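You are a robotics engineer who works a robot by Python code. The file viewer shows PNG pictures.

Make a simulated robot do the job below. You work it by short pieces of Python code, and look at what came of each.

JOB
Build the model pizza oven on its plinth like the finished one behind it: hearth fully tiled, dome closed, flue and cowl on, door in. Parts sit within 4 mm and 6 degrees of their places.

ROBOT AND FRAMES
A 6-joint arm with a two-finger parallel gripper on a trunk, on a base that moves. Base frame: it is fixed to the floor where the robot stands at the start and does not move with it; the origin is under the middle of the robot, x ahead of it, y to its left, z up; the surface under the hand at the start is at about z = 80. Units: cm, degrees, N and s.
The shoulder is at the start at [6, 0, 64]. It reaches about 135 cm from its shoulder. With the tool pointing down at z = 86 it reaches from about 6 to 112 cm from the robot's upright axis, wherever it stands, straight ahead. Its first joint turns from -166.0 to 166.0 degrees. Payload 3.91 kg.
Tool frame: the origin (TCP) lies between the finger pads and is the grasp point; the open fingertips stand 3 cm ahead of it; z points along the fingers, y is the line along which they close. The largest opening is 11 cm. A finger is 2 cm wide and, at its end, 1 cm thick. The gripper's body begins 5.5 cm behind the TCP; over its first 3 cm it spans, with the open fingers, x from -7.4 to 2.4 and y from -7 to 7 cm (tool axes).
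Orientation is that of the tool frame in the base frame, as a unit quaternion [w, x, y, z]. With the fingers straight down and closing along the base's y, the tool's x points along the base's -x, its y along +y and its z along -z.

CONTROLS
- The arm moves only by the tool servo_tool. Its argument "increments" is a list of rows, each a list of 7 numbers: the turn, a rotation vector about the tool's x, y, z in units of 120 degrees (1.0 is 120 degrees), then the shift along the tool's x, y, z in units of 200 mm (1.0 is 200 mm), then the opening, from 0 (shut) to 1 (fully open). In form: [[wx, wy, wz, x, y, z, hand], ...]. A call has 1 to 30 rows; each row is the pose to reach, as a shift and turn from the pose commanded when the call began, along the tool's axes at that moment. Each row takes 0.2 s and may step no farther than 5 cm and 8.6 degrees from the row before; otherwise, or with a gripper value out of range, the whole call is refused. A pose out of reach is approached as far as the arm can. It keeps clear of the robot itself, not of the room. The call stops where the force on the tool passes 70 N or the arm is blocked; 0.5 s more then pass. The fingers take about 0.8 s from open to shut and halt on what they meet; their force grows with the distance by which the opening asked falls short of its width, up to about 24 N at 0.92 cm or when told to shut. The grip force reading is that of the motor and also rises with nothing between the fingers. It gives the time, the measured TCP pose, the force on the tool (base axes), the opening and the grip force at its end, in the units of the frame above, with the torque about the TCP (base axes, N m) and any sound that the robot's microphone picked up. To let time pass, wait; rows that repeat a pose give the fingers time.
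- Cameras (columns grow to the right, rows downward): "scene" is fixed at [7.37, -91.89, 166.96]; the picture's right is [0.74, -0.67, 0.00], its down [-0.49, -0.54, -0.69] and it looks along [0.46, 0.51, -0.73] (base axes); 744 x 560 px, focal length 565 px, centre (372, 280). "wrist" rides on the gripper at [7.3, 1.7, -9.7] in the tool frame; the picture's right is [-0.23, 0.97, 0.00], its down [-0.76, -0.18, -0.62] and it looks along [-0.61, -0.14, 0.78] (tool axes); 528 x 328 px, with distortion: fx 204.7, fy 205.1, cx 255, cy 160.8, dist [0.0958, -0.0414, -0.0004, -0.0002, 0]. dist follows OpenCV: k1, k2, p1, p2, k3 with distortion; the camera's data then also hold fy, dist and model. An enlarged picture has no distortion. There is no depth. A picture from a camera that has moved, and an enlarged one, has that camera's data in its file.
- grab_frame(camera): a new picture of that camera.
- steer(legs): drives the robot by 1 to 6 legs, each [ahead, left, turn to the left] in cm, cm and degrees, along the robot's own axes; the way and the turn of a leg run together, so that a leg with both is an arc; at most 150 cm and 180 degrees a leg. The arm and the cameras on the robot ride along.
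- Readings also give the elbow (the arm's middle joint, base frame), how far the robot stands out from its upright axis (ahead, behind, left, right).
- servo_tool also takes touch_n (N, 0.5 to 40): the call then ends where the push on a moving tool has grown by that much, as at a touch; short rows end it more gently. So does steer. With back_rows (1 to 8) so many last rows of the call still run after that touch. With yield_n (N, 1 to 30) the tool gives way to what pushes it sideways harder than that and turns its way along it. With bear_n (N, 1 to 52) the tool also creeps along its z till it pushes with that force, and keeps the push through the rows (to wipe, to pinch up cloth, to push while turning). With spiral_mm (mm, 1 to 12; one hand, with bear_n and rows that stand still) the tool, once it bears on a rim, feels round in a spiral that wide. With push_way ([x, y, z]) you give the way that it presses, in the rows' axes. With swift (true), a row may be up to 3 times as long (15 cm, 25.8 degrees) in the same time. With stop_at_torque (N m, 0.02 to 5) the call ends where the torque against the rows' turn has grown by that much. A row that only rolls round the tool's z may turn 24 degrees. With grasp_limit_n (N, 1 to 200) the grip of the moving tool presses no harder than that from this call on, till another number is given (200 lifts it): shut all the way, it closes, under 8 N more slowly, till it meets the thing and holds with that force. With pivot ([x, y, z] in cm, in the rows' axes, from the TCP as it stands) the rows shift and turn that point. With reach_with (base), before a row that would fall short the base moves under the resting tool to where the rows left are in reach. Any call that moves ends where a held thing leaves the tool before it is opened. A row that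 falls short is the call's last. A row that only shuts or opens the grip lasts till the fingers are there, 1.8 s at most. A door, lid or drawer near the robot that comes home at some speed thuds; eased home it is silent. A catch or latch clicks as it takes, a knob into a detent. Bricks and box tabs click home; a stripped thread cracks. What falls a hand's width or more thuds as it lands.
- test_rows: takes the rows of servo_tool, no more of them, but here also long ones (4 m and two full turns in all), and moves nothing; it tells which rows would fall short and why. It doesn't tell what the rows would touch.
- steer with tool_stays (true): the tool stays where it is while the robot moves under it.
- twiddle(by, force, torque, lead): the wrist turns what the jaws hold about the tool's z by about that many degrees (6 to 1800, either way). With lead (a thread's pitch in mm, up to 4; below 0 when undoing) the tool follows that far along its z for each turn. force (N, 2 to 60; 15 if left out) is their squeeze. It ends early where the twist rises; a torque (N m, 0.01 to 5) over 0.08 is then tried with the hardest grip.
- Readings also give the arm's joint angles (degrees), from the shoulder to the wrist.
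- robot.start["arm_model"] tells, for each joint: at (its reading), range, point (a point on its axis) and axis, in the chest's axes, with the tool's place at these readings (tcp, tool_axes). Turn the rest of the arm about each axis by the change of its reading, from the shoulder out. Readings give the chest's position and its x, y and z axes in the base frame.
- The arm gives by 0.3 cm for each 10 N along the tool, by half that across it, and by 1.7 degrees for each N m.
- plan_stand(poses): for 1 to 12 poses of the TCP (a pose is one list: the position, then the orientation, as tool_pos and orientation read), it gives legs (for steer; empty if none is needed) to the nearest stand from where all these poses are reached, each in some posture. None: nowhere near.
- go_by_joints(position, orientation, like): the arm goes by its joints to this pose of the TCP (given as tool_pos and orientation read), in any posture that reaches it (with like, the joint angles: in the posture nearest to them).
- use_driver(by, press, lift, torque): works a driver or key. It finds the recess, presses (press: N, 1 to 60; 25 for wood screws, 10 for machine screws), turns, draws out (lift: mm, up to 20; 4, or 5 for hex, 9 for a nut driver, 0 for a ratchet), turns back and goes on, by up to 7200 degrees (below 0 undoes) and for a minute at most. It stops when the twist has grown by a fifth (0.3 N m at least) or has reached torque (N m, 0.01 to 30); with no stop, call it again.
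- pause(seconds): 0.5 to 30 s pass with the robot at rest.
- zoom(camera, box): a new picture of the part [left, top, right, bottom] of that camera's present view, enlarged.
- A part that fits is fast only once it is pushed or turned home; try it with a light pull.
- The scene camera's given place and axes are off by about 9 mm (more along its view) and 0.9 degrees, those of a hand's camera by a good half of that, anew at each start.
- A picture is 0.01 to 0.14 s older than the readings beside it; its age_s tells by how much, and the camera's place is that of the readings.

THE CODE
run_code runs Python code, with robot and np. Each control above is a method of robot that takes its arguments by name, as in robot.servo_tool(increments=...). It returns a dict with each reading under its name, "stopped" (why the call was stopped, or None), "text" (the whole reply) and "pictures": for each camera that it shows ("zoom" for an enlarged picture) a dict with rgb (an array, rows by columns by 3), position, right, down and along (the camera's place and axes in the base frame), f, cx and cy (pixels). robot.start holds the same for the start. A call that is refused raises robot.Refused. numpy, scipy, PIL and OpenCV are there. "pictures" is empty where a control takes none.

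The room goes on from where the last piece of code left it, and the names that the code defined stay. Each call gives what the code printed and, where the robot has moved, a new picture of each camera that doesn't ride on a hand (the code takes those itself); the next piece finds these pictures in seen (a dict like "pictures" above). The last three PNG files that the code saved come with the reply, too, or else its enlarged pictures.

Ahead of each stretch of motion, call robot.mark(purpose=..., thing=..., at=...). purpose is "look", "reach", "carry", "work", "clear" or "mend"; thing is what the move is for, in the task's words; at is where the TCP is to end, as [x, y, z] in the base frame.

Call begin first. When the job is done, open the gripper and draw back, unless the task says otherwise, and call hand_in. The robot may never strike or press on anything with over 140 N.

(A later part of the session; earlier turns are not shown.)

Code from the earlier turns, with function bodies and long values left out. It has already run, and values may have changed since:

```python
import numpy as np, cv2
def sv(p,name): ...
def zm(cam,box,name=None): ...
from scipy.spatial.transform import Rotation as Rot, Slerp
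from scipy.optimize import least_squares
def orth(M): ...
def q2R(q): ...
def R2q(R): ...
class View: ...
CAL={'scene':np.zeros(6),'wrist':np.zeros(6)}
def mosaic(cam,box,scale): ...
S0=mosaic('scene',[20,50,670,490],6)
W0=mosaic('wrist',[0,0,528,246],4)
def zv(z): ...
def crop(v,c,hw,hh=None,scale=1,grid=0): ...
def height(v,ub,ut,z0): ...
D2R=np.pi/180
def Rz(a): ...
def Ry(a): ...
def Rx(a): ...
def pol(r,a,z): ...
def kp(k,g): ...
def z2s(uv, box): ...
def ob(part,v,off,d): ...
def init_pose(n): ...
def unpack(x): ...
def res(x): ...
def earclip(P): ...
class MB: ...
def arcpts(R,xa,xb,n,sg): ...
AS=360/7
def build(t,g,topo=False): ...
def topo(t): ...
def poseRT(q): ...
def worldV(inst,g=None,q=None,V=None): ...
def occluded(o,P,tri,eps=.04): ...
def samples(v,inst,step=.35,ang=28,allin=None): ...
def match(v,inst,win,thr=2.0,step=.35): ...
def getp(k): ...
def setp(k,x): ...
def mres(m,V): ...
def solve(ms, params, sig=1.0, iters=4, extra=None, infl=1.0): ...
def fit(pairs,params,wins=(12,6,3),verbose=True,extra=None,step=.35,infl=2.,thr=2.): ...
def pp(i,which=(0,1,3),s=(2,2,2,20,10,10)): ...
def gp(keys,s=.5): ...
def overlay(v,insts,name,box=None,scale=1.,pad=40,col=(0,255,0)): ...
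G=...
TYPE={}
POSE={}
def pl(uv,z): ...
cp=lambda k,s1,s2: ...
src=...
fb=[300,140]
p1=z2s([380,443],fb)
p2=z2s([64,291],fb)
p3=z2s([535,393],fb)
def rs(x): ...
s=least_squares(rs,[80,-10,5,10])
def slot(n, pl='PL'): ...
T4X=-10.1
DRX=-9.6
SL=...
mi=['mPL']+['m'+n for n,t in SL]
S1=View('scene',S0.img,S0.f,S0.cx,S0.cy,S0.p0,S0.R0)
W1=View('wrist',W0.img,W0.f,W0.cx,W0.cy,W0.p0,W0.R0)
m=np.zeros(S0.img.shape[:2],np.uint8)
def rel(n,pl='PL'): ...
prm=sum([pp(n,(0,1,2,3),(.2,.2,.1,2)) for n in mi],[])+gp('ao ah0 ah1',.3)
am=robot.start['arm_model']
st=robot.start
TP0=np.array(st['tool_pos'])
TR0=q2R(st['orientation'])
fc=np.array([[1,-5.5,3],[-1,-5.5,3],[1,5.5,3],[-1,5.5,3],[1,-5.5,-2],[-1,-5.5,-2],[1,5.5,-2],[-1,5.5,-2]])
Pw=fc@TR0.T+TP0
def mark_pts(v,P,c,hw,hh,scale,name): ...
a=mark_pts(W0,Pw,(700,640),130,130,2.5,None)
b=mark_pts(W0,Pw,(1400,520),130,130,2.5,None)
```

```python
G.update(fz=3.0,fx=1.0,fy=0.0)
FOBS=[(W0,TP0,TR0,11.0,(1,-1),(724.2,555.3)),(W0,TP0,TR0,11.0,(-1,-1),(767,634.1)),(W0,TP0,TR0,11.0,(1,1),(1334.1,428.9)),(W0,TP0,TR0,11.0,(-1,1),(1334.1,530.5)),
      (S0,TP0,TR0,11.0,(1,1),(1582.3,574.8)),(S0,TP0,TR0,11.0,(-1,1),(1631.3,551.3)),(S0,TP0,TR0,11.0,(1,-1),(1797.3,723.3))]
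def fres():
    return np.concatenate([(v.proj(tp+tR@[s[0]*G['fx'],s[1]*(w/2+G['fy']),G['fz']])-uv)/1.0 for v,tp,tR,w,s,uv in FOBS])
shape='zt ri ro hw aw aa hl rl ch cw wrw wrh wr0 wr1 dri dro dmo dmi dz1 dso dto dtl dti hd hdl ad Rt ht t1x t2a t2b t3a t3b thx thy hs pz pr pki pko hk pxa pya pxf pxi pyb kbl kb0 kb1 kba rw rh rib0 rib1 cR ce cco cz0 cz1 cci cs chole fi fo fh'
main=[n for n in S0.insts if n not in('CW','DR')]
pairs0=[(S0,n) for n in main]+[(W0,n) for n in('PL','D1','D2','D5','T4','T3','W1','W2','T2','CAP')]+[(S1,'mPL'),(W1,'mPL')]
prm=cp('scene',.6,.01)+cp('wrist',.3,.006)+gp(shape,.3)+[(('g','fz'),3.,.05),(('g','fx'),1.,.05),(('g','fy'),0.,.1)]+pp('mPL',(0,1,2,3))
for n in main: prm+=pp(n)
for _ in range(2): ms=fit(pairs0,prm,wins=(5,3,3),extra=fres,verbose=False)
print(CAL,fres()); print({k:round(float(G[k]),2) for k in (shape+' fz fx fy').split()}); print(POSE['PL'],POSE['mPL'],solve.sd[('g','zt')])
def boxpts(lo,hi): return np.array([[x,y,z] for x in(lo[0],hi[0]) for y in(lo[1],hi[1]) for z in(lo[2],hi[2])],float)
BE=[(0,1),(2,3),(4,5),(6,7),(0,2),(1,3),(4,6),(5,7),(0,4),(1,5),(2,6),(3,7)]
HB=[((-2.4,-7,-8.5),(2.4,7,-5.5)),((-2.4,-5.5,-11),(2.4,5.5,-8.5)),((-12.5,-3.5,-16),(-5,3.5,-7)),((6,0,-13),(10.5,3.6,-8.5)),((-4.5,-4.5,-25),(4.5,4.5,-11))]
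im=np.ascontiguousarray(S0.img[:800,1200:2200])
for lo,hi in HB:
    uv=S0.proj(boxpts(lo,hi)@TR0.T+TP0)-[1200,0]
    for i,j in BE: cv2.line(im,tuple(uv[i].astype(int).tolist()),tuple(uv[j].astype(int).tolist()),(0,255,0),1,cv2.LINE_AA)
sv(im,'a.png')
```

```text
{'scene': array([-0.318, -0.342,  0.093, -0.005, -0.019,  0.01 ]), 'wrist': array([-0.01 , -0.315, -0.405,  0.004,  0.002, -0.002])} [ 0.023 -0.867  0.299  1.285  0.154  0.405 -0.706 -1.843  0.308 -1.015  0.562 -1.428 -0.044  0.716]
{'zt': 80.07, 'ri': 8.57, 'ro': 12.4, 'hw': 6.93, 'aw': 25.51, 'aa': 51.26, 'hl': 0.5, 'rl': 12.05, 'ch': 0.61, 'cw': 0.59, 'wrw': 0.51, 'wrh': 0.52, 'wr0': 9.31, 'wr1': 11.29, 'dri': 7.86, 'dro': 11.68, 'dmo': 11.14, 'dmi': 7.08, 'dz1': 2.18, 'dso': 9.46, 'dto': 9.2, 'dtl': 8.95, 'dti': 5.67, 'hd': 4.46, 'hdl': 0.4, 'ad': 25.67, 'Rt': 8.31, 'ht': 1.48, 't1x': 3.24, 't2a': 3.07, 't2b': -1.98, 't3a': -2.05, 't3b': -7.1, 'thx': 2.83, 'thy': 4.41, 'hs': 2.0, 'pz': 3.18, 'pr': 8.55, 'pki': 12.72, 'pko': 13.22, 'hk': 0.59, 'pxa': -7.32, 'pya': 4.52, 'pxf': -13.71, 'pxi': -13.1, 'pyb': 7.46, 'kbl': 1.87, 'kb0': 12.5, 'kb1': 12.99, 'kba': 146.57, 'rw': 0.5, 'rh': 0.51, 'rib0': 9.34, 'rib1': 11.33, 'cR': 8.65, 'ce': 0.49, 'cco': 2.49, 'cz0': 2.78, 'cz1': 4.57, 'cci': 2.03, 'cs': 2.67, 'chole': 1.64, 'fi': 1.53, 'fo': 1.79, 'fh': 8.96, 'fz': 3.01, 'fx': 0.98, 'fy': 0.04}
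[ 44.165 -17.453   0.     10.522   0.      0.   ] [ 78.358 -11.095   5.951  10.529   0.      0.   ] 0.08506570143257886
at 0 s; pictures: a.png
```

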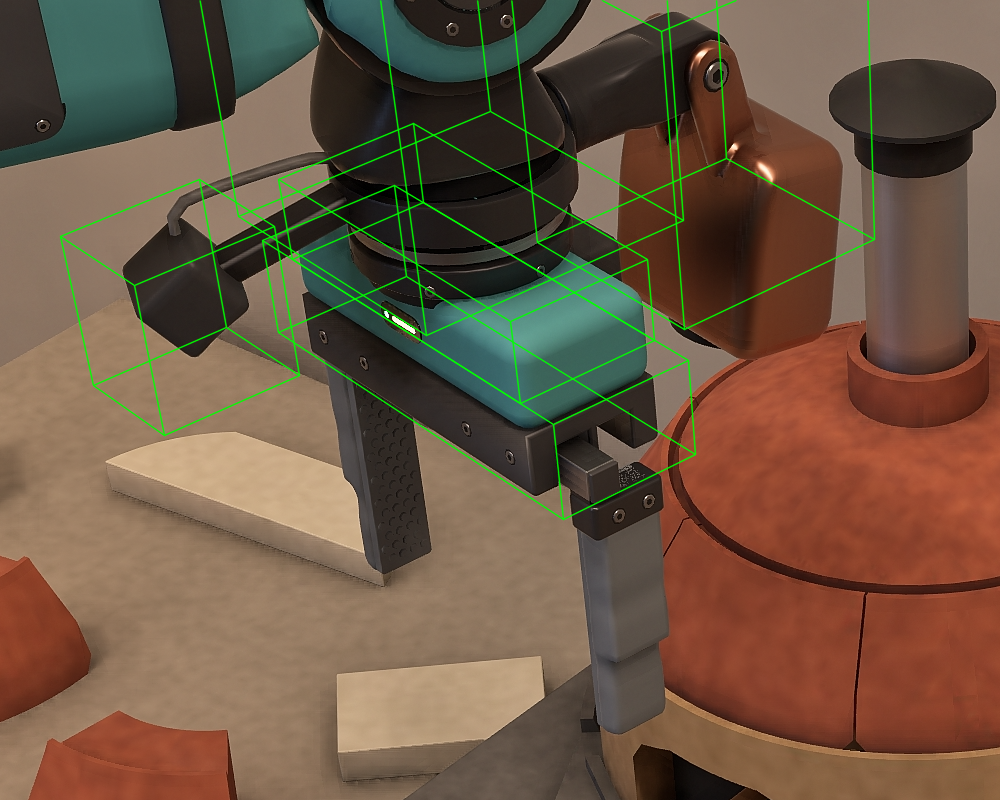

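```python
src2=r'''
RD=np.diag([-1.,1,-1])
def TRof(a): return Rz(a[0])@Rx(a[1])@Ry(a[2])@RD      # yaw, tilt about the hand's x, lean about the closing line
def angs(R,near=0):
    e=Rot.from_matrix(R@RD).as_euler('ZXY',degrees=True); e[0]+=360*round((near-e[0])/360); return e
AMp=np.array(am['point']);AMa=np.array(am['axis']);AMq=np.array(am['at']);AMr=np.array(am['range'])
CH=np.array(st['chest position']);CR=np.array(st['chest axes']).T
def fk(q,pts=False):
    R=np.eye(3);t=np.zeros(3);P=[]
    for i in range(7):
        P.append(CH+CR@(R@AMp[i]+t))
        if i==2: continue
        Ri=Rot.from_rotvec(AMa[i]/np.linalg.norm(AMa[i])*(q[i]-AMq[i])*D2R).as_matrix()
        t=R@(AMp[i]-Ri@AMp[i])+t; R=R@Ri
    p=CH+CR@(R@np.array(am['tcp'])+t); Rt=CR@R@np.array(am['tool_axes']).T
    return (p,Rt,np.array(P)) if pts else (p,Rt)
def ik(p,R,q0):
    idx=[0,1,3,4,5,6]; q=np.array(q0,float)
    def f(x):
        q[idx]=x; a,b=fk(q); return np.r_[a-p,Rot.from_matrix(orth(b)@R.T).as_rotvec()*20]
    s=least_squares(f,q[idx].copy(),method='lm'); q[idx]=s.x; return q,np.linalg.norm(s.fun)
def ikpose(s):
    p=np.array(s[:3]); R=TRof(s[3:6]); w=p-20.5*R[:,2]; az=np.degrees(np.arctan2(w[1],w[0]-6))
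    return ik(p,R,[-az,20,0,70,0,90,az-s[3]])
def handboxes(w,inf=0.):
    B=[((-2.4,-7,-8.5),(2.4,7,-5.5)),((-2.4,-5.5,-11),(2.4,5.5,-8.5)),((-12.5,-4,-19),(-4,4,-5.5)),((6,0,-13),(10.5,3.6,-8.5)),((-4.5,-4.5,-25),(4.5,4.5,-11))]
    Fg=[]
    for s in(1,-1):
        for z0,z1,t,hx in((1.2,3,1.0,1.0),(-3.5,1.2,1.5,1.05),(-5.5,-3.5,1.8,1.25)):
            ys=sorted([s*w/2,s*(w/2+t)]); Fg.append(((-hx,ys[0],z0),(hx,ys[1],z1)))
    return [(np.array(a)-inf,np.array(b)+inf) for a,b in B+Fg]
BF=np.array([(0,1,3),(0,3,2),(4,7,5),(4,6,7),(0,5,1),(0,4,5),(2,3,7),(2,7,6),(0,2,6),(0,6,4),(1,7,3),(1,5,7)])
def handtris(tp,tR,w,kind,q=None):
    T=[]
    for k,(lo,hi) in enumerate(handboxes(w,.1 if kind=='wrist' else .2)):
        if kind=='wrist' and k in(2,3,4): continue
        T.append((boxpts(lo,hi)@tR.T+tp)[BF])
    if kind=='scene' and q is not None:
        P=fk(q,True)[2]
        for a,b,r in((P[1],P[3],8),(P[3],P[5],7.5)):
            z=(b-a)/np.linalg.norm(b-a); x=np.cross(z,[.3,.1,1]); x/=np.linalg.norm(x); Rm=np.c_[x,np.cross(z,x),z]
            T.append((boxpts((-r,-r,-r),(r,r,np.linalg.norm(b-a)+r*.8))@Rm.T+a)[BF])
    return np.concatenate(T)
def surfpts(lo,hi,d=.6):
    ax=[np.linspace(a,b,max(2,int(np.ceil((b-a)/d))+1)) for a,b in zip(lo,hi)]
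    P=np.stack(np.meshgrid(*ax,indexing='ij'),-1).reshape(-1,3)
    return P[((np.abs(P-lo)<1e-9)|(np.abs(P-hi)<1e-9)).any(1)]
HX0,HY0,HS=0,-100,.2
def heightmap(skip=()):
    Hm=np.full((750,900),G['zt'],np.float32); T=[]
    for n in TYPE:
        if n in skip: continue
        T.append(worldV(n)[topo(TYPE[n])[0]])
    q=POSE['mPL']; T.append((boxpts((-17,-15.3,0),(15.5,15.3,q[2]))@Rz(q[3]).T+[q[0],q[1],G['zt']])[BF])
    T=np.concatenate(T); n=np.cross(T[:,1]-T[:,0],T[:,2]-T[:,0]); T=T[n[:,2]>1e-6]
    for t in T[np.argsort(T[:,:,2].max(1))]:
        cv2.fillConvexPoly(Hm,np.round(np.c_[(t[:,1]-HY0)/HS,(t[:,0]-HX0)/HS]*16).astype(np.int32),float(t[:,2].max()),8,4)
    X,Y=np.meshgrid(HX0+HS*np.arange(750),HY0+HS*np.arange(900),indexing='ij')
    Hm[(X-WALLP[0])*WALLN[0]+(Y-WALLP[1])*WALLN[1]>0]=250
    return Hm
def partpts(n):
    V=build(TYPE[n],G); E=topo(TYPE[n])[1]; t=np.linspace(0,1,5)[:,None,None]
    return (V[E[:,0]]*(1-t)+V[E[:,1]]*t).reshape(-1,3)
def clearance(S,skip=(),held=None,grow=0.):
    Hm=heightmap(skip)
    if grow: k=int(round(grow/HS)); Hm=cv2.dilate(Hm,cv2.getStructuringElement(cv2.MORPH_ELLIPSE,(2*k+1,2*k+1)))
    def c(P): return (P[:,2]-Hm[np.clip(np.round((P[:,0]-HX0)/HS).astype(int),0,749),np.clip(np.round((P[:,1]-HY0)/HS).astype(int),0,899)]).min()
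    body=np.concatenate([surfpts(*b,1.) for b in handboxes(0)[:5]]); out=[]
    hp=partpts(held[0])@held[1].T+held[2] if held else None
    for s in S:
        R=TRof(s[3:6]); fg=np.concatenate([surfpts(*b) for b in handboxes(s[6])[5:]])
        out.append([c(body@R.T+s[:3]),c(fg@R.T+s[:3]),c(hp@R.T+s[:3]) if held else 99])
    return np.array(out)
def path(way,vmax=4.2,wmax=7.8,acc=1.3,blend=3.,vend=None):
    # way: states x,y,z,yaw,tilt,lean,opening(cm); corners are rounded, speed eased at both ends
    W=np.array(way,float); k=vmax/wmax
    def dist(a,b): return max(np.linalg.norm(b[:3]-a[:3]),k*Rot.from_matrix(TRof(a[3:6]).T@TRof(b[3:6])).magnitude()/D2R,k*abs(b[3]-a[3])*.999,1e-6)
    bl=np.broadcast_to(blend,len(W)-2) if len(W)>2 else []
    pts=[W[0]]
    for i in range(1,len(W)-1):
        d0,d1=dist(W[i-1],W[i]),dist(W[i],W[i+1]); b=bl[i-1]; b=(b,b) if np.ndim(b)==0 else b
        a=W[i]+(W[i-1]-W[i])*min(b[0]/d0,.5 if i>1 else .75); c=W[i]+(W[i+1]-W[i])*min(b[1]*2/d1,.5 if i<len(W)-2 else .75) if i==1 else W[i]+(W[i+1]-W[i])*min(b[1]/d1,.5 if i<len(W)-2 else .75)
        if i==len(W)-2 and i>1: a=W[i]+(W[i-1]-W[i])*min(b[0]*2/d0,.5)
        pts+=list(np.linspace(pts[-1],a,25)[1:]); t=np.linspace(0,1,16)[1:,None]; pts+=list((1-t)**2*a+2*t*(1-t)*W[i]+t*t*c)
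    pts+=list(np.linspace(pts[-1],W[-1],25)[1:]); P=np.array(pts)
    ds=np.array([dist(a,b) for a,b in zip(P[:-1],P[1:])]); s=np.r_[0,np.cumsum(ds)]; L=s[-1]
    sg=np.linspace(0,L,600); sm=(sg[1:]+sg[:-1])/2
    v=np.minimum(vmax,np.minimum(np.sqrt(2*acc*sm),np.sqrt(2*(vend or acc*.7)*(L-sm))))
    t=np.r_[0,np.cumsum(np.diff(sg)/v)]; n=max(2,int(np.ceil(t[-1]))); si=np.interp(np.linspace(0,t[-1],n+1)[1:],t,sg)
    return np.stack([np.interp(si,s,P[:,j]) for j in range(7)],1)
def rows_of(S,c=None):
    c=CMD if c is None else c; R0=TRof(c[3:6]); rows=[]; prev=np.zeros(3)
    for s in S:
        rv=Rot.from_matrix(R0.T@TRof(s[3:6])).as_rotvec(); n=np.linalg.norm(rv)
        if n>1:
            alt=rv*(1-2*np.pi/n)
            if np.linalg.norm(alt-prev)<np.linalg.norm(rv-prev): rv=alt
        prev=rv; rows.append([*map(float,rv/D2R/120),*map(float,R0.T@(s[:3]-c[:3])/20),float(np.clip(s[6]/11,0,1))])
    return rows
def meas(r=None):
    r=r or LAST; return np.r_[r['tool_pos'],angs(q2R(r['orientation']),CMD[3]),r['width']]
def go(S,quiet=False,**kw):
    global CMD,LAST
    S=np.atleast_2d(np.array(S,float))
    for i in range(0,len(S),30):
        r=robot.servo_tool(increments=rows_of(S[i:i+30]),**kw); LAST=r; CMD=S[i:i+30][-1].copy(); LOG.append((CMD.copy(),{k:v for k,v in r.items() if k!='pictures'}))
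        if r['stopped']:
            print('STOPPED',r['text']); m=meas(); CMD[:6]=m[:6]; return r
    if not quiet:
        ex=[l for l in r['text'].split('\n') if l.split(':')[0] not in('clock','tool_pos','orientation','force','torque','width','gripper_force','joint angles','elbow','robot x, y, heading','stands out','chest position','chest axes')]
        print('t',r['clock'],'at',meas(),'err',(meas()-CMD)[:6],'F',r['force'],'T',r['torque'],'grip',r['gripper_force'],'q',r['joint angles'],*ex)
    return r
def check(S,skip=(),held=None,grow=0.,show=True):
    c=clearance(S,skip,held,grow); t=robot.test_rows(increments=rows_of(S[:30]))['text']
    if show: print(len(S),'rows; clear body',c[:,0].round(1).tolist(),'\n fingers',c[:,1].round(1).tolist(),('\n held '+str(c[:,2].round(1).tolist())) if held else '','\n',t)
    return c
VIEWS=[]
def dress(v):
    r=LAST; v.tp=np.array(r['tool_pos']); v.tR=q2R(r['orientation']); v.w=r['width']; v.cmd=CMD.copy()
    v.extra=handtris(v.tp,v.tR,v.w,v.kind,r['joint angles']); v.insts=list(TYPE)
    v.mask=cv2.dilate((v.img.astype(int).sum(2)<3).astype(np.uint8),np.ones((15,15),np.uint8)); v.name=v.kind[0]+str(len(VIEWS)); VIEWS.append(v); return v
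def lookw(scale=3): return dress(mosaic('wrist',[0,0,528,218 if scale==3 else 246],scale))
def looks(P,half=(62,46),scale=6):
    u=(S0.proj(np.array(P,float))+.5)/6+[20,50]; b=np.round([u[0]-half[0],u[1]-half[1],u[0]+half[0],u[1]+half[1]+1]).astype(int)
    return dress(mosaic('scene',np.clip(b,0,[744,560,744,560]).tolist(),scale))
'''
open('lib2.py','w').write(src2); exec(src2)
LAST=st; LOG=[]; CMD=np.r_[st['tool_pos'],0,0,0,11.]
e=S0.hit([[2200+770,1000],[2200+1243,1200]],80.07); print(e)
d=(e[1]-e[0])[:2]; d/=np.linalg.norm(d); WALLN=np.array([-d[1],d[0]]); WALLP=e[0][:2]+WALLN*1; print(WALLN)
print(fk(st['joint angles'])[0],ikpose(CMD))
fit([(S0,'CW'),(S0,'DR')],pp('CW',(0,1))+pp('DR')+gp('k0 kz0 k1 kz1 k2 kz2 kz3 kz4 dw dh0 dh1 dt fw fl ft rr kz kr kx0 kx1',.1),wins=(20,14,10,6,3))
T4X=-10.14; DRX=-9.70
for n,t in SL: POSE['m'+n]=slot(n,'mPL')
for n in S0.insts: print(n,POSE[n][:4])
```

```text
[[ 98.333 -37.745  80.07 ]
 [101.925 -56.495  80.07 ]]
[0.982 0.188]
[ 57.125 -15.572 108.758] (array([ 16.854,  -5.625,   0.   ,  94.676,   0.001,  90.952, -16.858]), np.float64(3.1888169051336845e-14))
S0/CW 130/149 0.18 | S0/DR 179/202 0.25
AR [  46.323   32.263    0.    -178.159]
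D1 [ 68.232 -51.743   0.    101.396]
D2 [ 47.693 -39.745   0.    -58.362]
D3 [  89.676  -61.543    0.    -151.788]
D4 [ 59.076  37.603   0.    -95.981]
D5 [  64.798   17.788    0.    -149.471]
D6 [  31.203   27.27     0.    -154.903]
D7 [  36.498   13.956    0.    -129.652]
PL [ 44.165 -17.453   0.     10.522]
T1 [ 35.164 -50.692   0.     10.491]
T2 [ 48.248 -63.708   0.    -71.484]
T3 [  71.61    29.976    0.    -163.53 ]
T4 [71.286 12.063  0.    54.983]
W1 [ 64.799 -54.308   0.      6.434]
W2 [ 69.49  -68.057   0.    116.909]
W3 [ 60.905 -62.271   0.    -78.647]
W4 [ 104.671  -59.089    0.    -153.04 ]
W5 [60.603 32.942  0.    88.198]
FL [ 35.175 -54.315   0.      1.587]
CAP [ 87.299 -44.021   0.      0.54 ]
CW [46.984 40.965  0.     0.   ]
DR [ 40.435  15.073   0.    172.316]
at 0 s; pictures: none, as the robot has not moved
```

```python
def gstate(q,gl,dyaw,near,tilt=0,lean=0,w=11):
    p=Rz(q[3])@np.array(gl,float)+q[:3]+[0,0,G['zt']]; y=q[3]+dyaw; y+=360*round((near-y)/360)
    return np.r_[p,y,tilt,lean,w]
def up(s,d,w=None):
    s=s.copy(); s[2]+=d
    if w is not None: s[6]=w
    return s
def back(s,d,w=None):
    s=s.copy(); s[:3]-=TRof(s[3:6])[:,2]*d
    if w is not None: s[6]=w
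    return s
gl=[(G['t3a']+G['t3b'])/2,0,3.45]
g=gstate(POSE['T3'],gl,90,0,w=7.5); pre=up(g,5)
S=path([CMD,np.r_[66,14,105,-45,0,0,9],up(g,12),pre],blend=[(12,12),(4,4)])
check(S,grow=1.); print(g,ikpose(g))
```

```text
Traceback (most recent call last):
  File "code20", line 15, in <module>
    S=path([CMD,np.r_[66,14,105,-45,0,0,9],up(g,12),pre],blend=[(12,12),(4,4)])
ValueError: input operand has more dimensions than allowed by the axis remapping
at 0 s; pictures: none, as the robot has not moved
```

```python
def path(way,vmax=4.2,wmax=7.8,acc=1.3,blend=3.,vend=None):
    W=np.array(way,float); k=vmax/wmax
    def dist(a,b): return max(np.linalg.norm(b[:3]-a[:3]),k*Rot.from_matrix(TRof(a[3:6]).T@TRof(b[3:6])).magnitude()/D2R,k*abs(b[3]-a[3])*.999,1e-6)
    bl=blend if isinstance(blend,list) else [blend]*len(W)
    pts=[W[0]]
    for i in range(1,len(W)-1):
        d0,d1=dist(W[i-1],W[i]),dist(W[i],W[i+1]); b=bl[i-1]; b=(b,b) if np.ndim(b)==0 else b
        a=W[i]+(W[i-1]-W[i])*min(b[0]/d0,.5 if i>1 else .9); c=W[i]+(W[i+1]-W[i])*min(b[1]/d1,.5 if i<len(W)-2 else .9)
        pts+=list(np.linspace(pts[-1],a,25)[1:]); t=np.linspace(0,1,16)[1:,None]; pts+=list((1-t)**2*a+2*t*(1-t)*W[i]+t*t*c)
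    pts+=list(np.linspace(pts[-1],W[-1],25)[1:]); P=np.array(pts)
    ds=np.array([dist(a,b) for a,b in zip(P[:-1],P[1:])]); s=np.r_[0,np.cumsum(ds)]; L=s[-1]
    sg=np.linspace(0,L,600); sm=(sg[1:]+sg[:-1])/2
    v=np.minimum(vmax,np.minimum(np.sqrt(2*acc*sm),np.sqrt(2*(vend or acc*.7)*(L-sm))))
    t=np.r_[0,np.cumsum(np.diff(sg)/v)]; n=max(2,int(np.ceil(t[-1]))); si=np.interp(np.linspace(0,t[-1],n+1)[1:],t,sg)
    return np.stack([np.interp(si,s,P[:,j]) for j in range(7)],1)
S=path([CMD,np.r_[66,14,105,-45,0,0,9],up(g,12),pre],blend=[(14,12),(10,5)])
check(S,grow=1.); print(g,ikpose(g)); print(S)
```

```text
18 rows; clear body [11.3, 11.1, 10.7, 9.5, 9.8, 9.3, 8.7, 10.0, 19.8, 23.9, 25.4, 23.7, 21.7, 19.3, 16.7, 14.5, 13.0, 12.5] 
 fingers [21.6, 19.2, 16.8, 16.4, 15.9, 15.4, 14.8, 20.5, 19.5, 18.3, 18.4, 15.2, 13.2, 10.8, 8.2, 7.4, 6.0, 5.5]  
 every row is in reach
[ 75.995  31.272  83.52  -73.53    0.      0.      7.5  ] (array([-24.13 ,  19.006,   0.   ,  91.204,   0.002,  69.793,  97.658]), np.float64(2.1682835527619184e-14))
[[ 57.42  -14.81  108.432  -1.127   0.      0.     10.95 ]
 [ 57.99  -12.898 108.204  -4.038   0.      0.     10.821]
 [ 58.91   -9.807 107.836  -8.746   0.      0.     10.611]
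 [ 60.067  -5.923 107.373 -14.66    0.      0.     10.348]
 [ 61.23   -2.018 106.908 -20.607   0.      0.     10.084]
 [ 62.399   1.883 106.432 -26.551   0.      0.      9.82 ]
 [ 63.637   5.747 105.838 -32.475   0.      0.      9.552]
 [ 64.98    9.541 105.059 -38.351   0.      0.      9.281]
 [ 66.433  13.249 104.085 -44.158   0.      0.      9.006]
 [ 68.006  16.841 102.887 -49.858   0.      0.      8.729]
 [ 69.702  20.285 101.451 -55.411   0.      0.      8.45 ]
 [ 71.524  23.545  99.759 -60.767   0.      0.      8.171]
 [ 73.321  26.652  97.782 -65.898   0.      0.      7.901]
 [ 74.867  29.322  95.326 -70.309   0.      0.      7.669]
 [ 75.76   30.865  92.741 -72.858   0.      0.      7.535]
 [ 75.995  31.272  90.513 -73.53    0.      0.      7.5  ]
 [ 75.995  31.272  89.088 -73.53    0.      0.      7.5  ]
 [ 75.995  31.272  88.52  -73.53    0.      0.      7.5  ]]
at 0 s; pictures: scene
```

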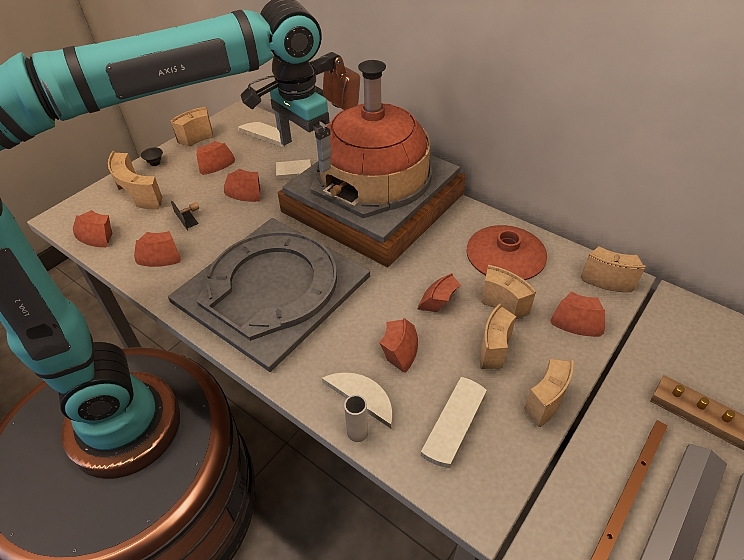

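```python
robot.mark(purpose='reach',thing='front hearth tile',at=g[:3].round(1).tolist())
r=go(S)
Wa=lookw(3); Sa=looks(CMD[:3]+[0,0,6],half=(62,70))
print('cam in tool',Wa.tR.T@(Wa.p0-Wa.tp),Wa.tR.T@Wa.R0)
def vis(v,names=None,nmin=25): return [n for n in (names or v.insts) if len(samples(v,n,.5)[0])>=nmin]
print(vis(Wa))
overlay(Wa,vis(Wa),'a.png',box=[0,0,1584,654])
im=Sa.img.copy()
for lo,hi in handboxes(Sa.w):
    uv=Sa.proj(boxpts(lo,hi)@Sa.tR.T+Sa.tp)
    for i,j in BE: cv2.line(im,tuple(uv[i].astype(int).tolist()),tuple(uv[j].astype(int).tolist()),(0,255,0),1,cv2.LINE_AA)
sv(im,'b.png')
```

```text
t 5.1 at [ 76.1    31.16   88.71  -73.579   0.069  -0.092   7.5  ] err [ 0.105 -0.112  0.19  -0.05   0.069 -0.092] F [0.1, 0.1, -0.8] T [0.04, -0.02, -0.02] grip 0.0 q [-24.1, 17.4, 0.0, 87.5, -0.3, 74.8, 97.7] joints allow a turn about the tool's z of: [70.0, -270.0]
cam in tool [ 7.131  1.586 -9.81 ] [[-0.225 -0.761 -0.609]
 [ 0.974 -0.176 -0.14 ]
 [-0.001 -0.625  0.781]]
['D4', 'D5', 'T3']
at 5 s; pictures: scene, a.png, b.png
```

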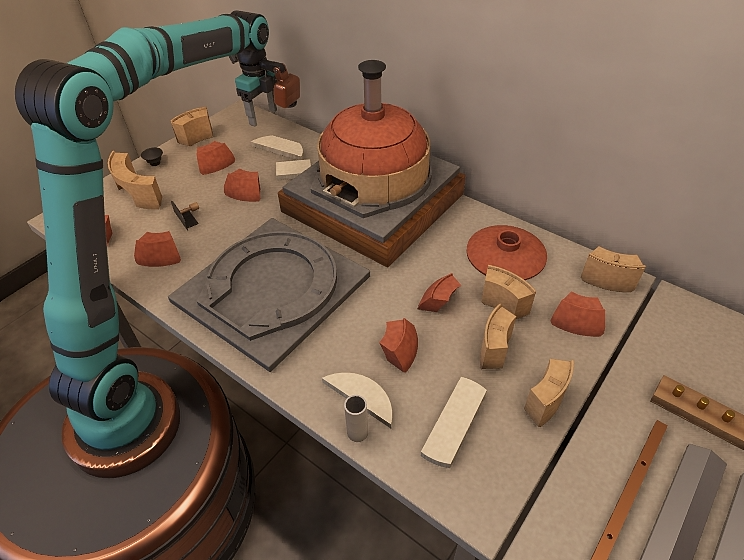

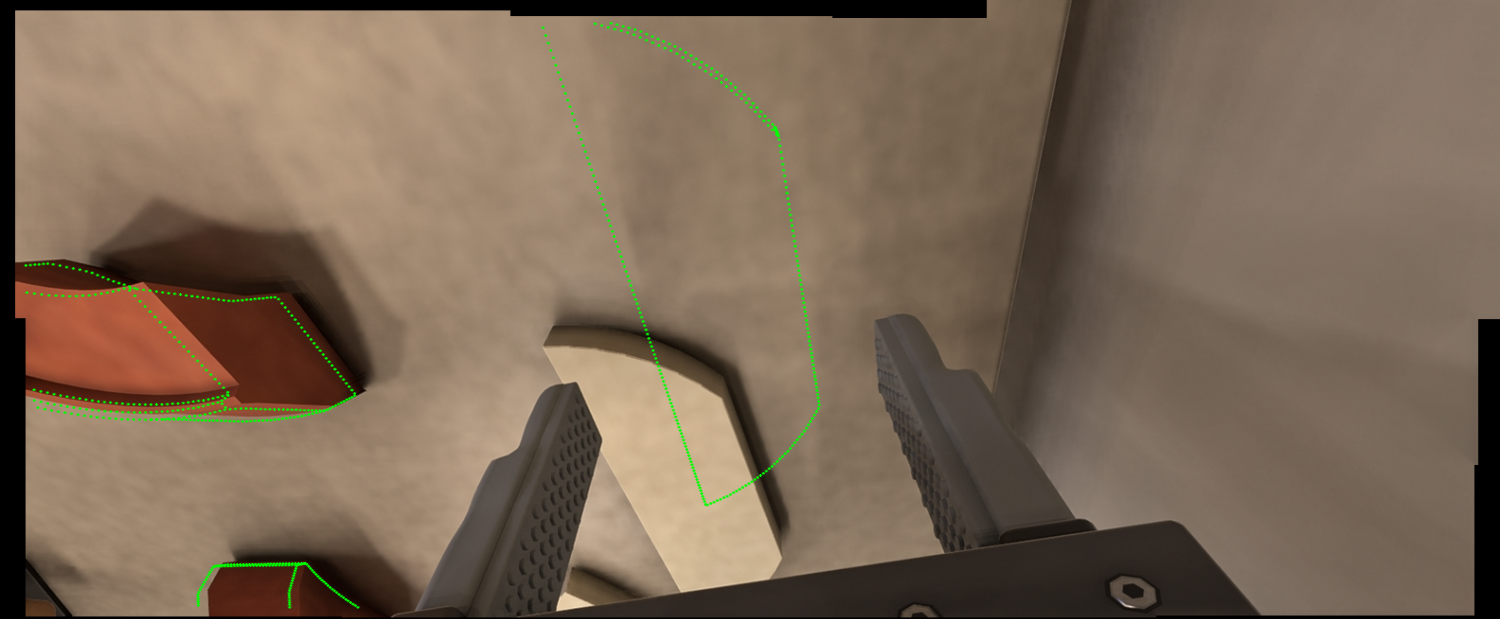

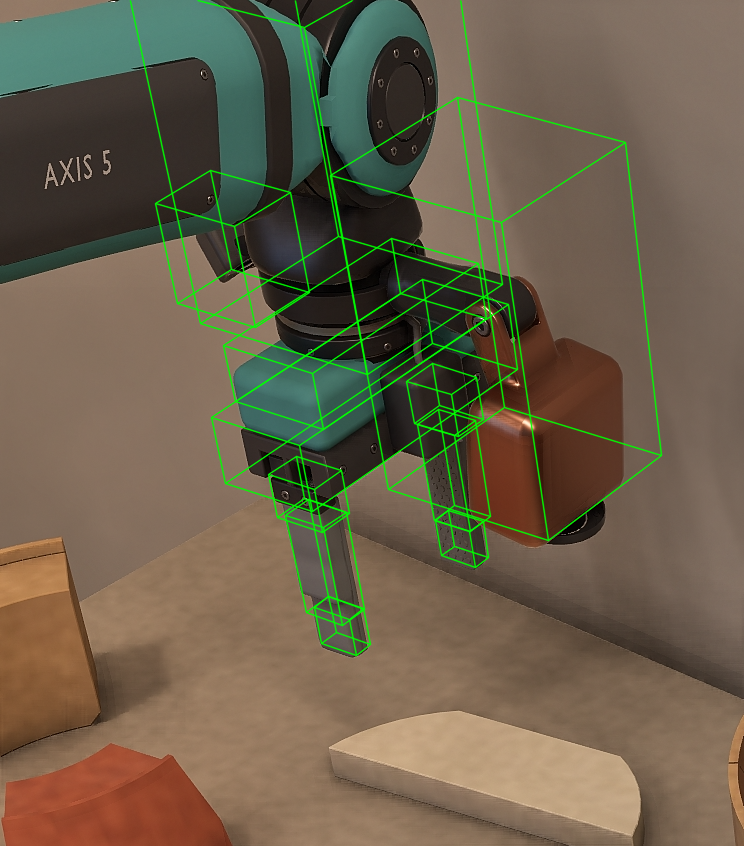

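```python
def tri_tool(obs):
    def f(x): return np.concatenate([v.proj(tp+tR@x)-uv for v,tp,tR,uv in obs])
    s=least_squares(f,[-8,-3,-6]); return s.x,s.fun
print(tri_tool([(S0,TP0,TR0,(1955,358)),(Sa,Sa.tp,Sa.tR,(470,520))]))
print(tri_tool([(S0,TP0,TR0,(2028,332)),(Sa,Sa.tp,Sa.tR,(535,547))]))
def reinit(n,v,obs):
    def f(x): return np.concatenate([v.proj(Rz(x[2])@np.array(l)+[x[0],x[1],G['zt']])-uv for l,uv in obs])
    s=least_squares(f,POSE[n][[0,1,3]]); POSE[n][[0,1,3]]=s.x; return s.x,s.fun
T3old=POSE['T3'].copy()
ya=np.sqrt(G['Rt']**2-G['t3a']**2); yb=np.sqrt(G['Rt']**2-G['t3b']**2)
print(reinit('T3',Sa,[((G['t3a'],-ya,G['ht']),(329,747)),((G['t3a'],ya,G['ht']),(633,836)),((G['t3b'],-yb,G['ht']),(460,711))]))
Sb=dress(mosaic('scene',[20,50,670,490],3))
def diffimg(v,ref=None):
    ref=ref or S0; k=v.f/ref.f; M=np.array([[k,0,v.cx-k*ref.cx],[0,k,v.cy-k*ref.cy]])
    a=cv2.warpAffine(cv2.GaussianBlur(ref.img,(0,0),max(.3,.5/k)),M,v.img.shape[1::-1])
    return np.clip(np.abs(a.astype(int)-v.img)*3,0,255).astype(np.uint8)
sv(cv2.resize(diffimg(Sb),None,fx=.6,fy=.6,interpolation=cv2.INTER_AREA),'a.png')
Sc=looks(worldV('T3').mean(0))
fit([(Sc,'T3')],pp('T3'),wins=(10,6,3)); print(POSE['T3'],T3old)
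overlay(Sc,['T3','T4'],'b.png',scale=1.5)
```

```text
(array([-7.754, -3.312, -4.832]), array([ 0.417,  0.854,  0.401, -1.28 ]))
(array([-10.9  ,  -3.033,  -4.325]), array([ 0.427,  0.872,  0.403, -1.277]))
(array([  70.886,   21.232, -158.969]), array([-0.216,  0.432, -0.057,  0.05 ,  0.279, -0.505]))
s3/T3 168/170 0.23
[  70.854   21.28     0.    -159.095    0.       0.   ] [  71.61    29.976    0.    -163.53     0.       0.   ]
at 5 s; pictures: a.png, b.png
```

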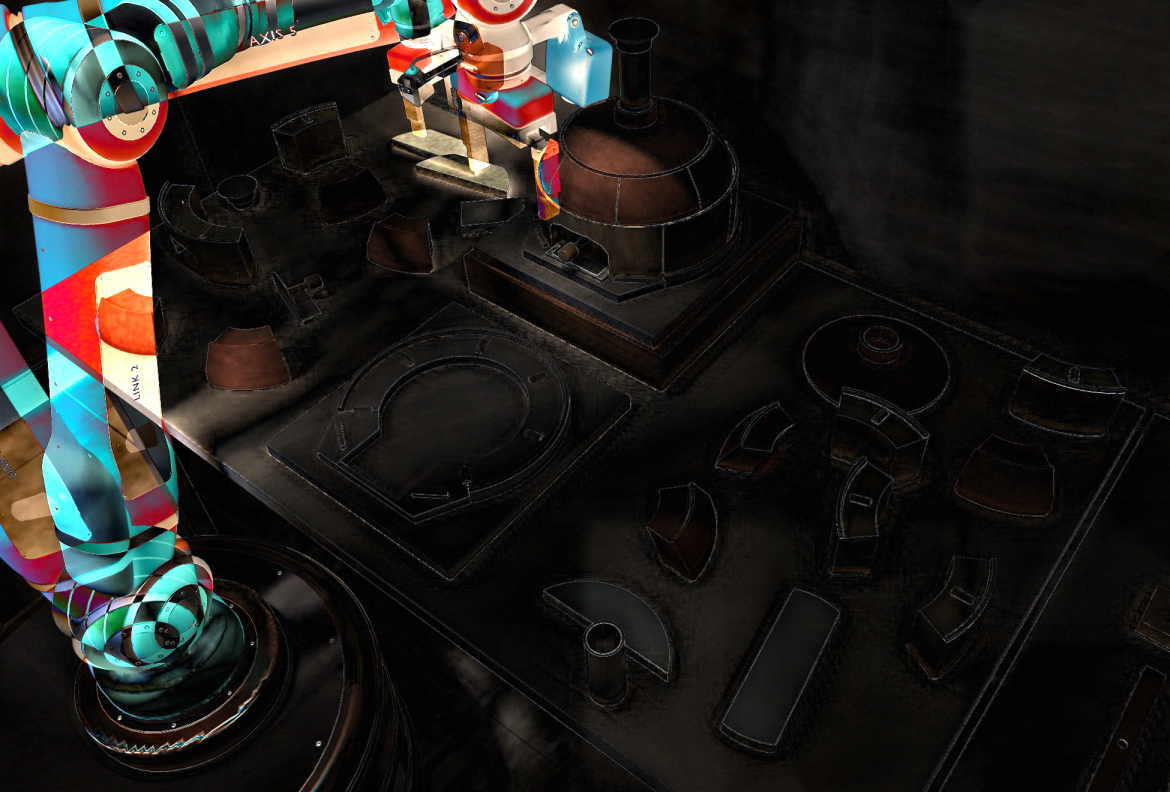

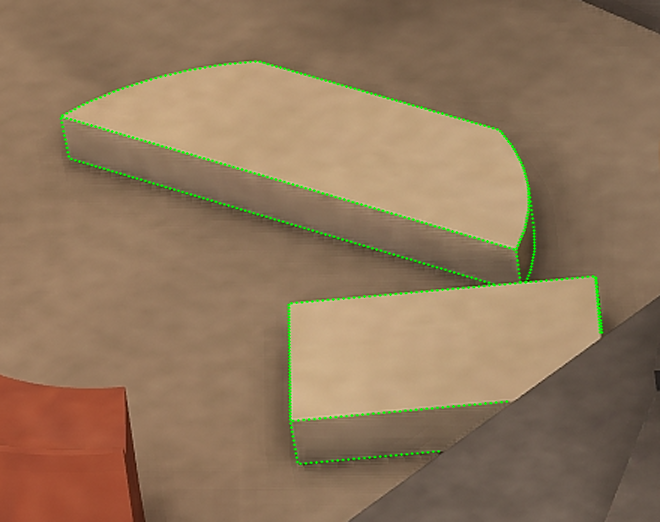

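```python
def handboxes(w,inf=0.):
    B=[((-2.4,-7,-8.5),(2.4,7,-5.5)),((-2.4,-5.5,-11),(2.4,5.5,-8.5)),((-12,-3.8,-15),(-6.5,3.8,-3.3)),((6,0,-13),(10.5,3.6,-8.5)),((-7.4,-4.5,-25),(4.5,4.5,-11))]
    Fg=[]
    for s in(1,-1):
        for z0,z1,t,hx in((1.2,3,1.0,1.0),(-3.5,1.2,1.5,1.05),(-5.5,-3.5,1.8,1.25)):
            ys=sorted([s*w/2,s*(w/2+t)]); Fg.append(((-hx,ys[0],z0),(hx,ys[1],z1)))
    return [(np.array(a)-inf,np.array(b)+inf) for a,b in B+Fg]
MP0=np.array([7.3,1.7,-9.7]); MR0=orth(TR0.T@W0.R0+Wa.tR.T@Wa.R0)
def tool_of(v,adj=None):
    R=v.R0@MR0.T; p=v.p0-R@MP0; a=v.adj if adj is None else adj
    pc=v.p0+v.R0@CAL['wrist'][:3]; Ra=Rot.from_rotvec(a[3:]).as_matrix()
    return pc+a[:3]+Ra@(p-pc),Ra@R
def tips(v,w):
    p,R=tool_of(v); return np.array([[sx*G['fx'],sy*(w/2+G['fy']),G['fz']] for sy in(-1,1) for sx in(1,-1)])@R.T+p
P=tips(Wa,7.5); ua=Wa.proj(P); us=Sa.proj(P); print(ua,us)
a=mark_pts(Wa,P,(610,430),60,60,5,None); b=mark_pts(Wa,P,(930,380),60,60,5,None); sv(np.hstack([a,b]),'a.png')
a=mark_pts(Sa,P,(350,630),50,50,6,None); b=mark_pts(Sa,P,(465,545),50,50,6,None); sv(np.hstack([a,b]),'b.png')
```

```text
[[603.344 408.579]
 [631.869 471.061]
 [917.619 344.593]
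 [923.39  416.48 ]] [[337.511 633.433]
 [371.694 645.098]
 [443.607 555.326]
 [477.333 566.298]]
at 5 s; pictures: a.png, b.png
```

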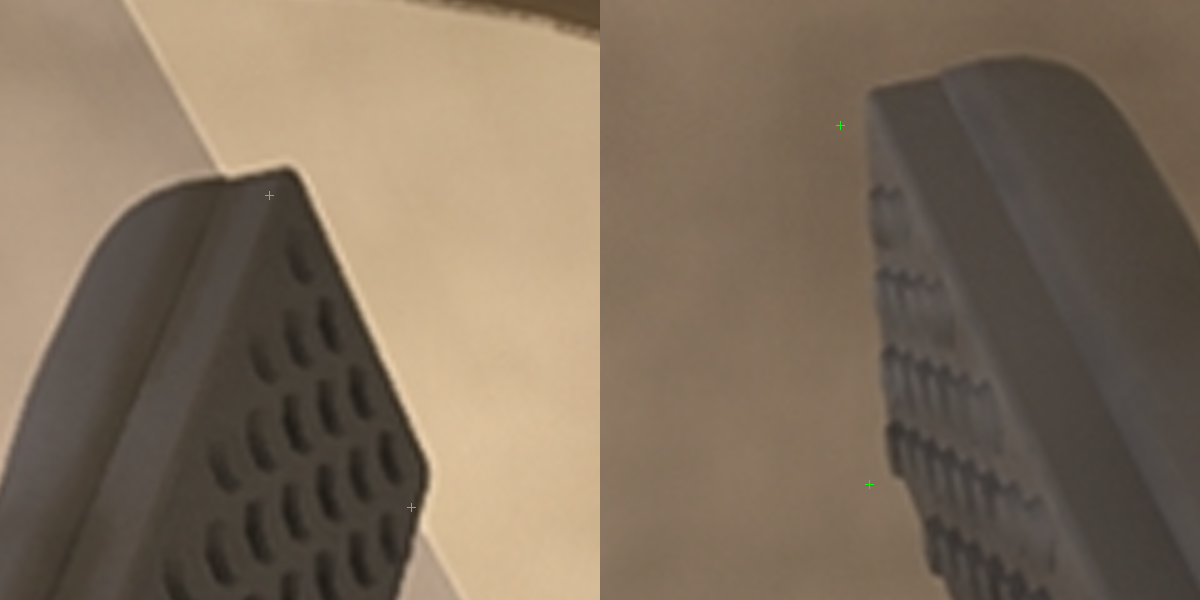

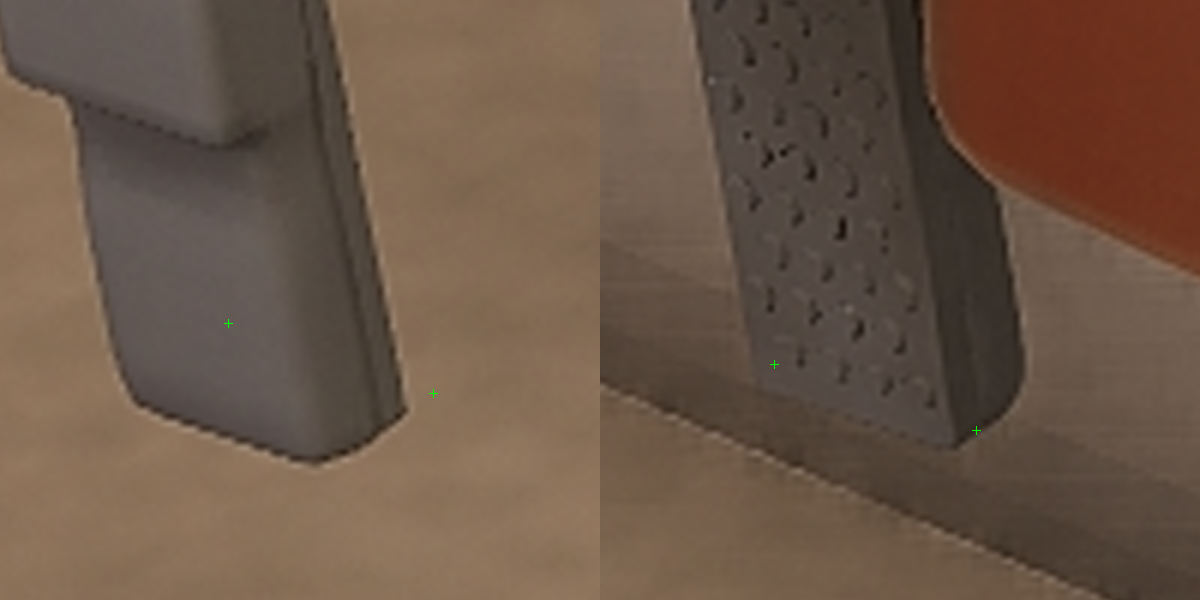

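```python
TYPE['T3o']='t3'; POSE['T3o']=T3old.copy()
S0.insts=[('T3o' if n=='T3' else n) for n in S0.insts]; W0.insts=list(S0.insts)
pairs0=[(v,'T3o' if n=='T3' else n) for v,n in pairs0]
FOBS=[(W0,W0,11.0,(1,-1),(724.2,555.3)),(W0,W0,11.0,(-1,-1),(767,634.1)),(W0,W0,11.0,(1,1),(1334.1,428.9)),(W0,W0,11.0,(-1,1),(1334.1,530.5)),
      (S0,W0,11.0,(1,1),(1582.3,574.8)),(S0,W0,11.0,(-1,1),(1631.3,551.3)),(S0,W0,11.0,(1,-1),(1797.3,723.3)),
      (Wa,Wa,7.5,(1,-1),(608.2,402.6)),(Wa,Wa,7.5,(-1,-1),(635.8,463.6)),(Wa,Wa,7.5,(1,1),(923.2,337.6)),
      (Sa,Wa,7.5,(-1,-1),(367.8,648.1)),(Sa,Wa,7.5,(1,1),(440.9,558.6)),(Sa,Wa,7.5,(-1,1),(473.8,569.8))]
def fres():
    o=[]
    for v,wv,w,s,uv in FOBS:
        tp,tR=tool_of(wv); o.append((v.proj(tp+tR@[s[0]*G['fx'],s[1]*(w/2+G['fy']),G['fz']])-uv)/.8)
    return np.concatenate(o)
def ap(v,s1=.08,s2=.002): return [(('a',v,i),0.,s1 if i<3 else s2) for i in range(6)]
Wa.extra=handtris(*tool_of(Wa),7.5,'wrist')
fit([(Wa,n) for n in('T3','D4','D5')],ap(Wa,.3,.004),wins=(20,12,6,3)); print(Wa.adj)
W1.adj=W0.adj
main=[n for n in S0.insts if n not in('CW','DR')]
pairs1=[p for p in pairs0 if p[0] is not W1]+[(Wa,n) for n in('T3','D4','D5')]+[(Sc,'T3')]
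def bigprm():
    prm=cp('scene',.6,.01)+cp('wrist',.3,.006)+gp(shape,.3)+[(('g','fz'),3.,.03),(('g','fx'),1.,.03),(('g','fy'),0.,.05)]+pp('mPL',(0,1,2,3))
    for n in main: prm+=pp(n)
    return prm
for _ in range(2): ms=fit(pairs1,bigprm()+pp('T3')+ap(W0)+ap(Wa),wins=(5,3,3),extra=fres,verbose=_==1)
print(CAL,fres(),W0.adj,Wa.adj); print({k:round(float(G[k]),2) for k in (shape+' fz fx fy').split()}); print(POSE['PL'],POSE['T3'],solve.sd[('g','zt')])
def est(v):
    p,R=tool_of(v); return np.r_[p,angs(R,CMD[3])]
print(est(W0),est(Wa),CMD)
overlay(Wa,['T3','D4','D5'],'a.png',box=[0,0,1584,654])
```

```text
w0/T3 119/125 0.33 | w0/D4 117/129 0.46 | w0/D5 45/58 0.51
[-0.136 -0.139  0.133  0.005  0.009 -0.   ]
S0/AR 372/387 0.14 | S0/D1 168/188 0.10 | S0/D2 163/165 0.12 | S0/D3 131/132 0.08 | S0/D4 126/131 0.12 | S0/D5 145/158 0.08 | S0/D6 151/159 0.08 | S0/D7 126/133 0.07 | S0/PL 1065/1187 0.11 | S0/T1 134/136 0.17 | S0/T2 167/191 0.24 | S0/T3o 132/133 0.33 | S0/T4 87/87 0.17 | S0/W1 204/232 0.35 | S0/W2 238/257 0.16 | S0/W3 244/253 0.26 | S0/W4 201/202 0.22 | S0/W5 296/298 0.29 | S0/FL 129/131 0.12 | S0/CAP 328/328 0.11 | W0/PL 328/392 0.11 | W0/D1 131/132 0.09 | W0/D2 147/177 0.19 | W0/D5 97/105 0.16 | W0/T4 115/115 0.24 | W0/T3o 85/94 0.39 | W0/W1 231/235 0.31 | W0/W2 200/201 0.26 | W0/T2 44/52 0.48 | W0/CAP 150/150 0.12 | S1/mPL 417/459 0.19 | w0/T3 115/121 0.33 | w0/D4 118/129 0.16 | w0/D5 46/58 0.28 | s3/T3 167/169 0.33
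{'scene': array([-0.173, -0.384, -0.357, -0.005, -0.019,  0.01 ]), 'wrist': array([-0.095, -0.123, -0.542,  0.005,  0.   , -0.003])} [-0.284 -1.124 -0.199  1.14   0.676  0.798 -0.527 -2.562  0.19  -1.082  0.274 -1.448 -0.207  1.382  0.514 -0.462  0.834  1.224 -1.445  0.679  0.351  0.218 -0.371 -0.19
  0.501 -0.425] [ 0.011  0.008 -0.041  0.001 -0.001 -0.   ] [-0.009 -0.011  0.032  0.001  0.003 -0.   ]
{'zt': 80.16, 'ri': 8.59, 'ro': 12.43, 'hw': 6.95, 'aw': 25.52, 'aa': 51.26, 'hl': 0.5, 'rl': 12.08, 'ch': 0.61, 'cw': 0.61, 'wrw': 0.51, 'wrh': 0.52, 'wr0': 9.33, 'wr1': 11.32, 'dri': 7.87, 'dro': 11.71, 'dmo': 11.16, 'dmi': 7.08, 'dz1': 2.18, 'dso': 9.48, 'dto': 9.22, 'dtl': 8.97, 'dti': 5.68, 'hd': 4.47, 'hdl': 0.41, 'ad': 25.69, 'Rt': 8.33, 'ht': 1.49, 't1x': 3.26, 't2a': 3.08, 't2b': -1.98, 't3a': -2.06, 't3b': -7.11, 'thx': 2.83, 'thy': 4.42, 'hs': 1.99, 'pz': 3.18, 'pr': 8.57, 'pki': 12.76, 'pko': 13.26, 'hk': 0.59, 'pxa': -7.34, 'pya': 4.54, 'pxf': -13.75, 'pxi': -13.13, 'pyb': 7.47, 'kbl': 1.89, 'kb0': 12.54, 'kb1': 13.02, 'kba': 146.61, 'rw': 0.5, 'rh': 0.51, 'rib0': 9.36, 'rib1': 11.36, 'cR': 8.68, 'ce': 0.48, 'cco': 2.49, 'cz0': 2.78, 'cz1': 4.58, 'cci': 2.04, 'cs': 2.67, 'chole': 1.65, 'fi': 1.54, 'fo': 1.79, 'fh': 8.99, 'fz': 3.0, 'fx': 0.98, 'fy': 0.06}
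[ 44.204 -17.563   0.     10.496   0.      0.   ] [  70.961   21.223    0.    -159.056    0.       0.   ] 0.06959708958620563
[ 57.278 -15.652 108.665  -0.062   0.1     0.012] [ 76.023  30.955  88.851 -73.529   0.     -0.077] [ 75.995  31.272  88.52  -73.53    0.      0.      7.5  ]
at 5 s; pictures: a.png
```

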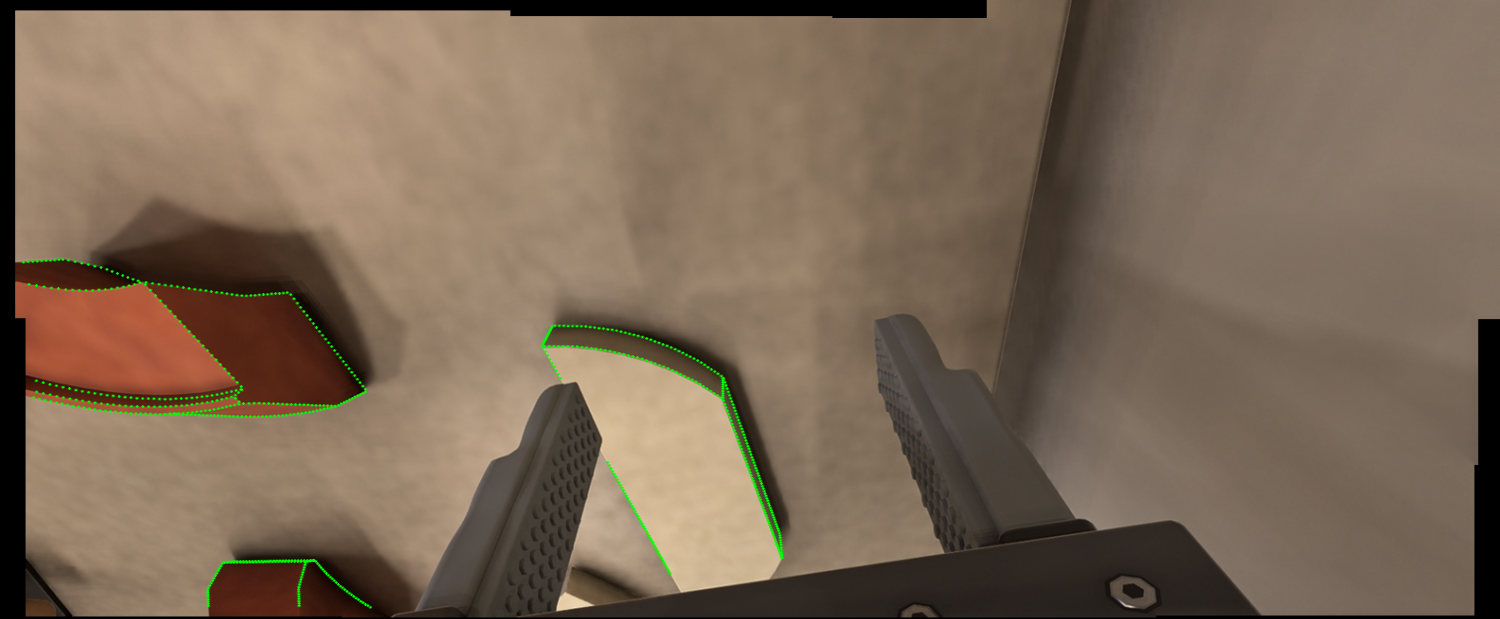

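```python
T3o=POSE['T3o'].copy()
LIVE=[n for n in TYPE if n!='T3o']
_hm=heightmap
def heightmap(skip=()): return _hm(tuple(skip)+tuple(n for n in TYPE if n not in LIVE))
def dress(v):
    r=LAST; v.tp=np.array(r['tool_pos']); v.tR=q2R(r['orientation']); v.w=r['width']; v.cmd=CMD.copy()
    tp,tR=tool_of(v) if v.kind=='wrist' else (v.tp,v.tR)
    v.extra=handtris(tp,tR,v.w,v.kind,r['joint angles']); v.insts=list(LIVE)
    v.mask=cv2.dilate((v.img.astype(int).sum(2)<3).astype(np.uint8),np.ones((15,15),np.uint8)); v.name=v.kind[0]+str(len(VIEWS)); VIEWS.append(v); return v
def sync(v):
    e=est(v); d=e-CMD[:6]; CMD[:3]=e[:3]
    if np.abs(d[3:]).max()>.3: CMD[3:6]=e[3:]
    print('sync',d)
def snap(v,names):
    # keep the poses this view saw, for later calibration
    v.seen={n:POSE[n].copy() for n in names}
sync(Wa); snap(Wa,['T3','D4','D5'])
g=gstate(POSE['T3'],gl,90,CMD[3],w=7.5); pre=up(g,2.2)
S=path([CMD,up(g,4.5),pre],blend=[(6,2)]); c=check(np.r_[S,[g]],grow=.6)
if c[:,0].min()>1.5:
    robot.mark(purpose='reach',thing='front hearth tile',at=g[:3].round(1).tolist())
    go(S); v=lookw(3); ns=vis(v); print(ns); old=POSE['T3'].copy()
    fit([(v,n) for n in ns],ap(v,.2,.003),wins=(14,8,4,3)); print(v.adj,est(v)-CMD[:6])
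    overlay(v,ns,'a.png',box=[0,0,1584,654])
```

```text
sync [ 0.028 -0.317  0.33   0.001  0.    -0.077]
7 rows; clear body [10.4, 10.3, 9.8, 9.0, 7.9, 7.5, 5.3] 
 fingers [4.1, 4.0, 3.5, 4.2, 3.1, 2.7, 0.5]  
 every row is in reach
t 6.7 at [ 75.25   23.19   85.57  -69.064  -0.094  -0.065   7.5  ] err [ 0.018  0.332 -0.245 -0.008 -0.094 -0.065] F [-1.5, -0.1, -0.2] T [0.0, 0.03, 0.01] grip 0.1 q [-18.5, 14.7, 0.0, 94.6, -0.1, 70.6, 87.6] joints allow a turn about the tool's z of: [80.0, -260.0]
['D5', 'T3']
w4/D5 73/96 0.22 | w4/T3 115/125 0.31
[ 0.027 -0.1    0.182 -0.004  0.001 -0.001] [-0.007  0.086 -0.087  0.011 -0.299 -0.201]
at 7 s; pictures: scene, a.png
```

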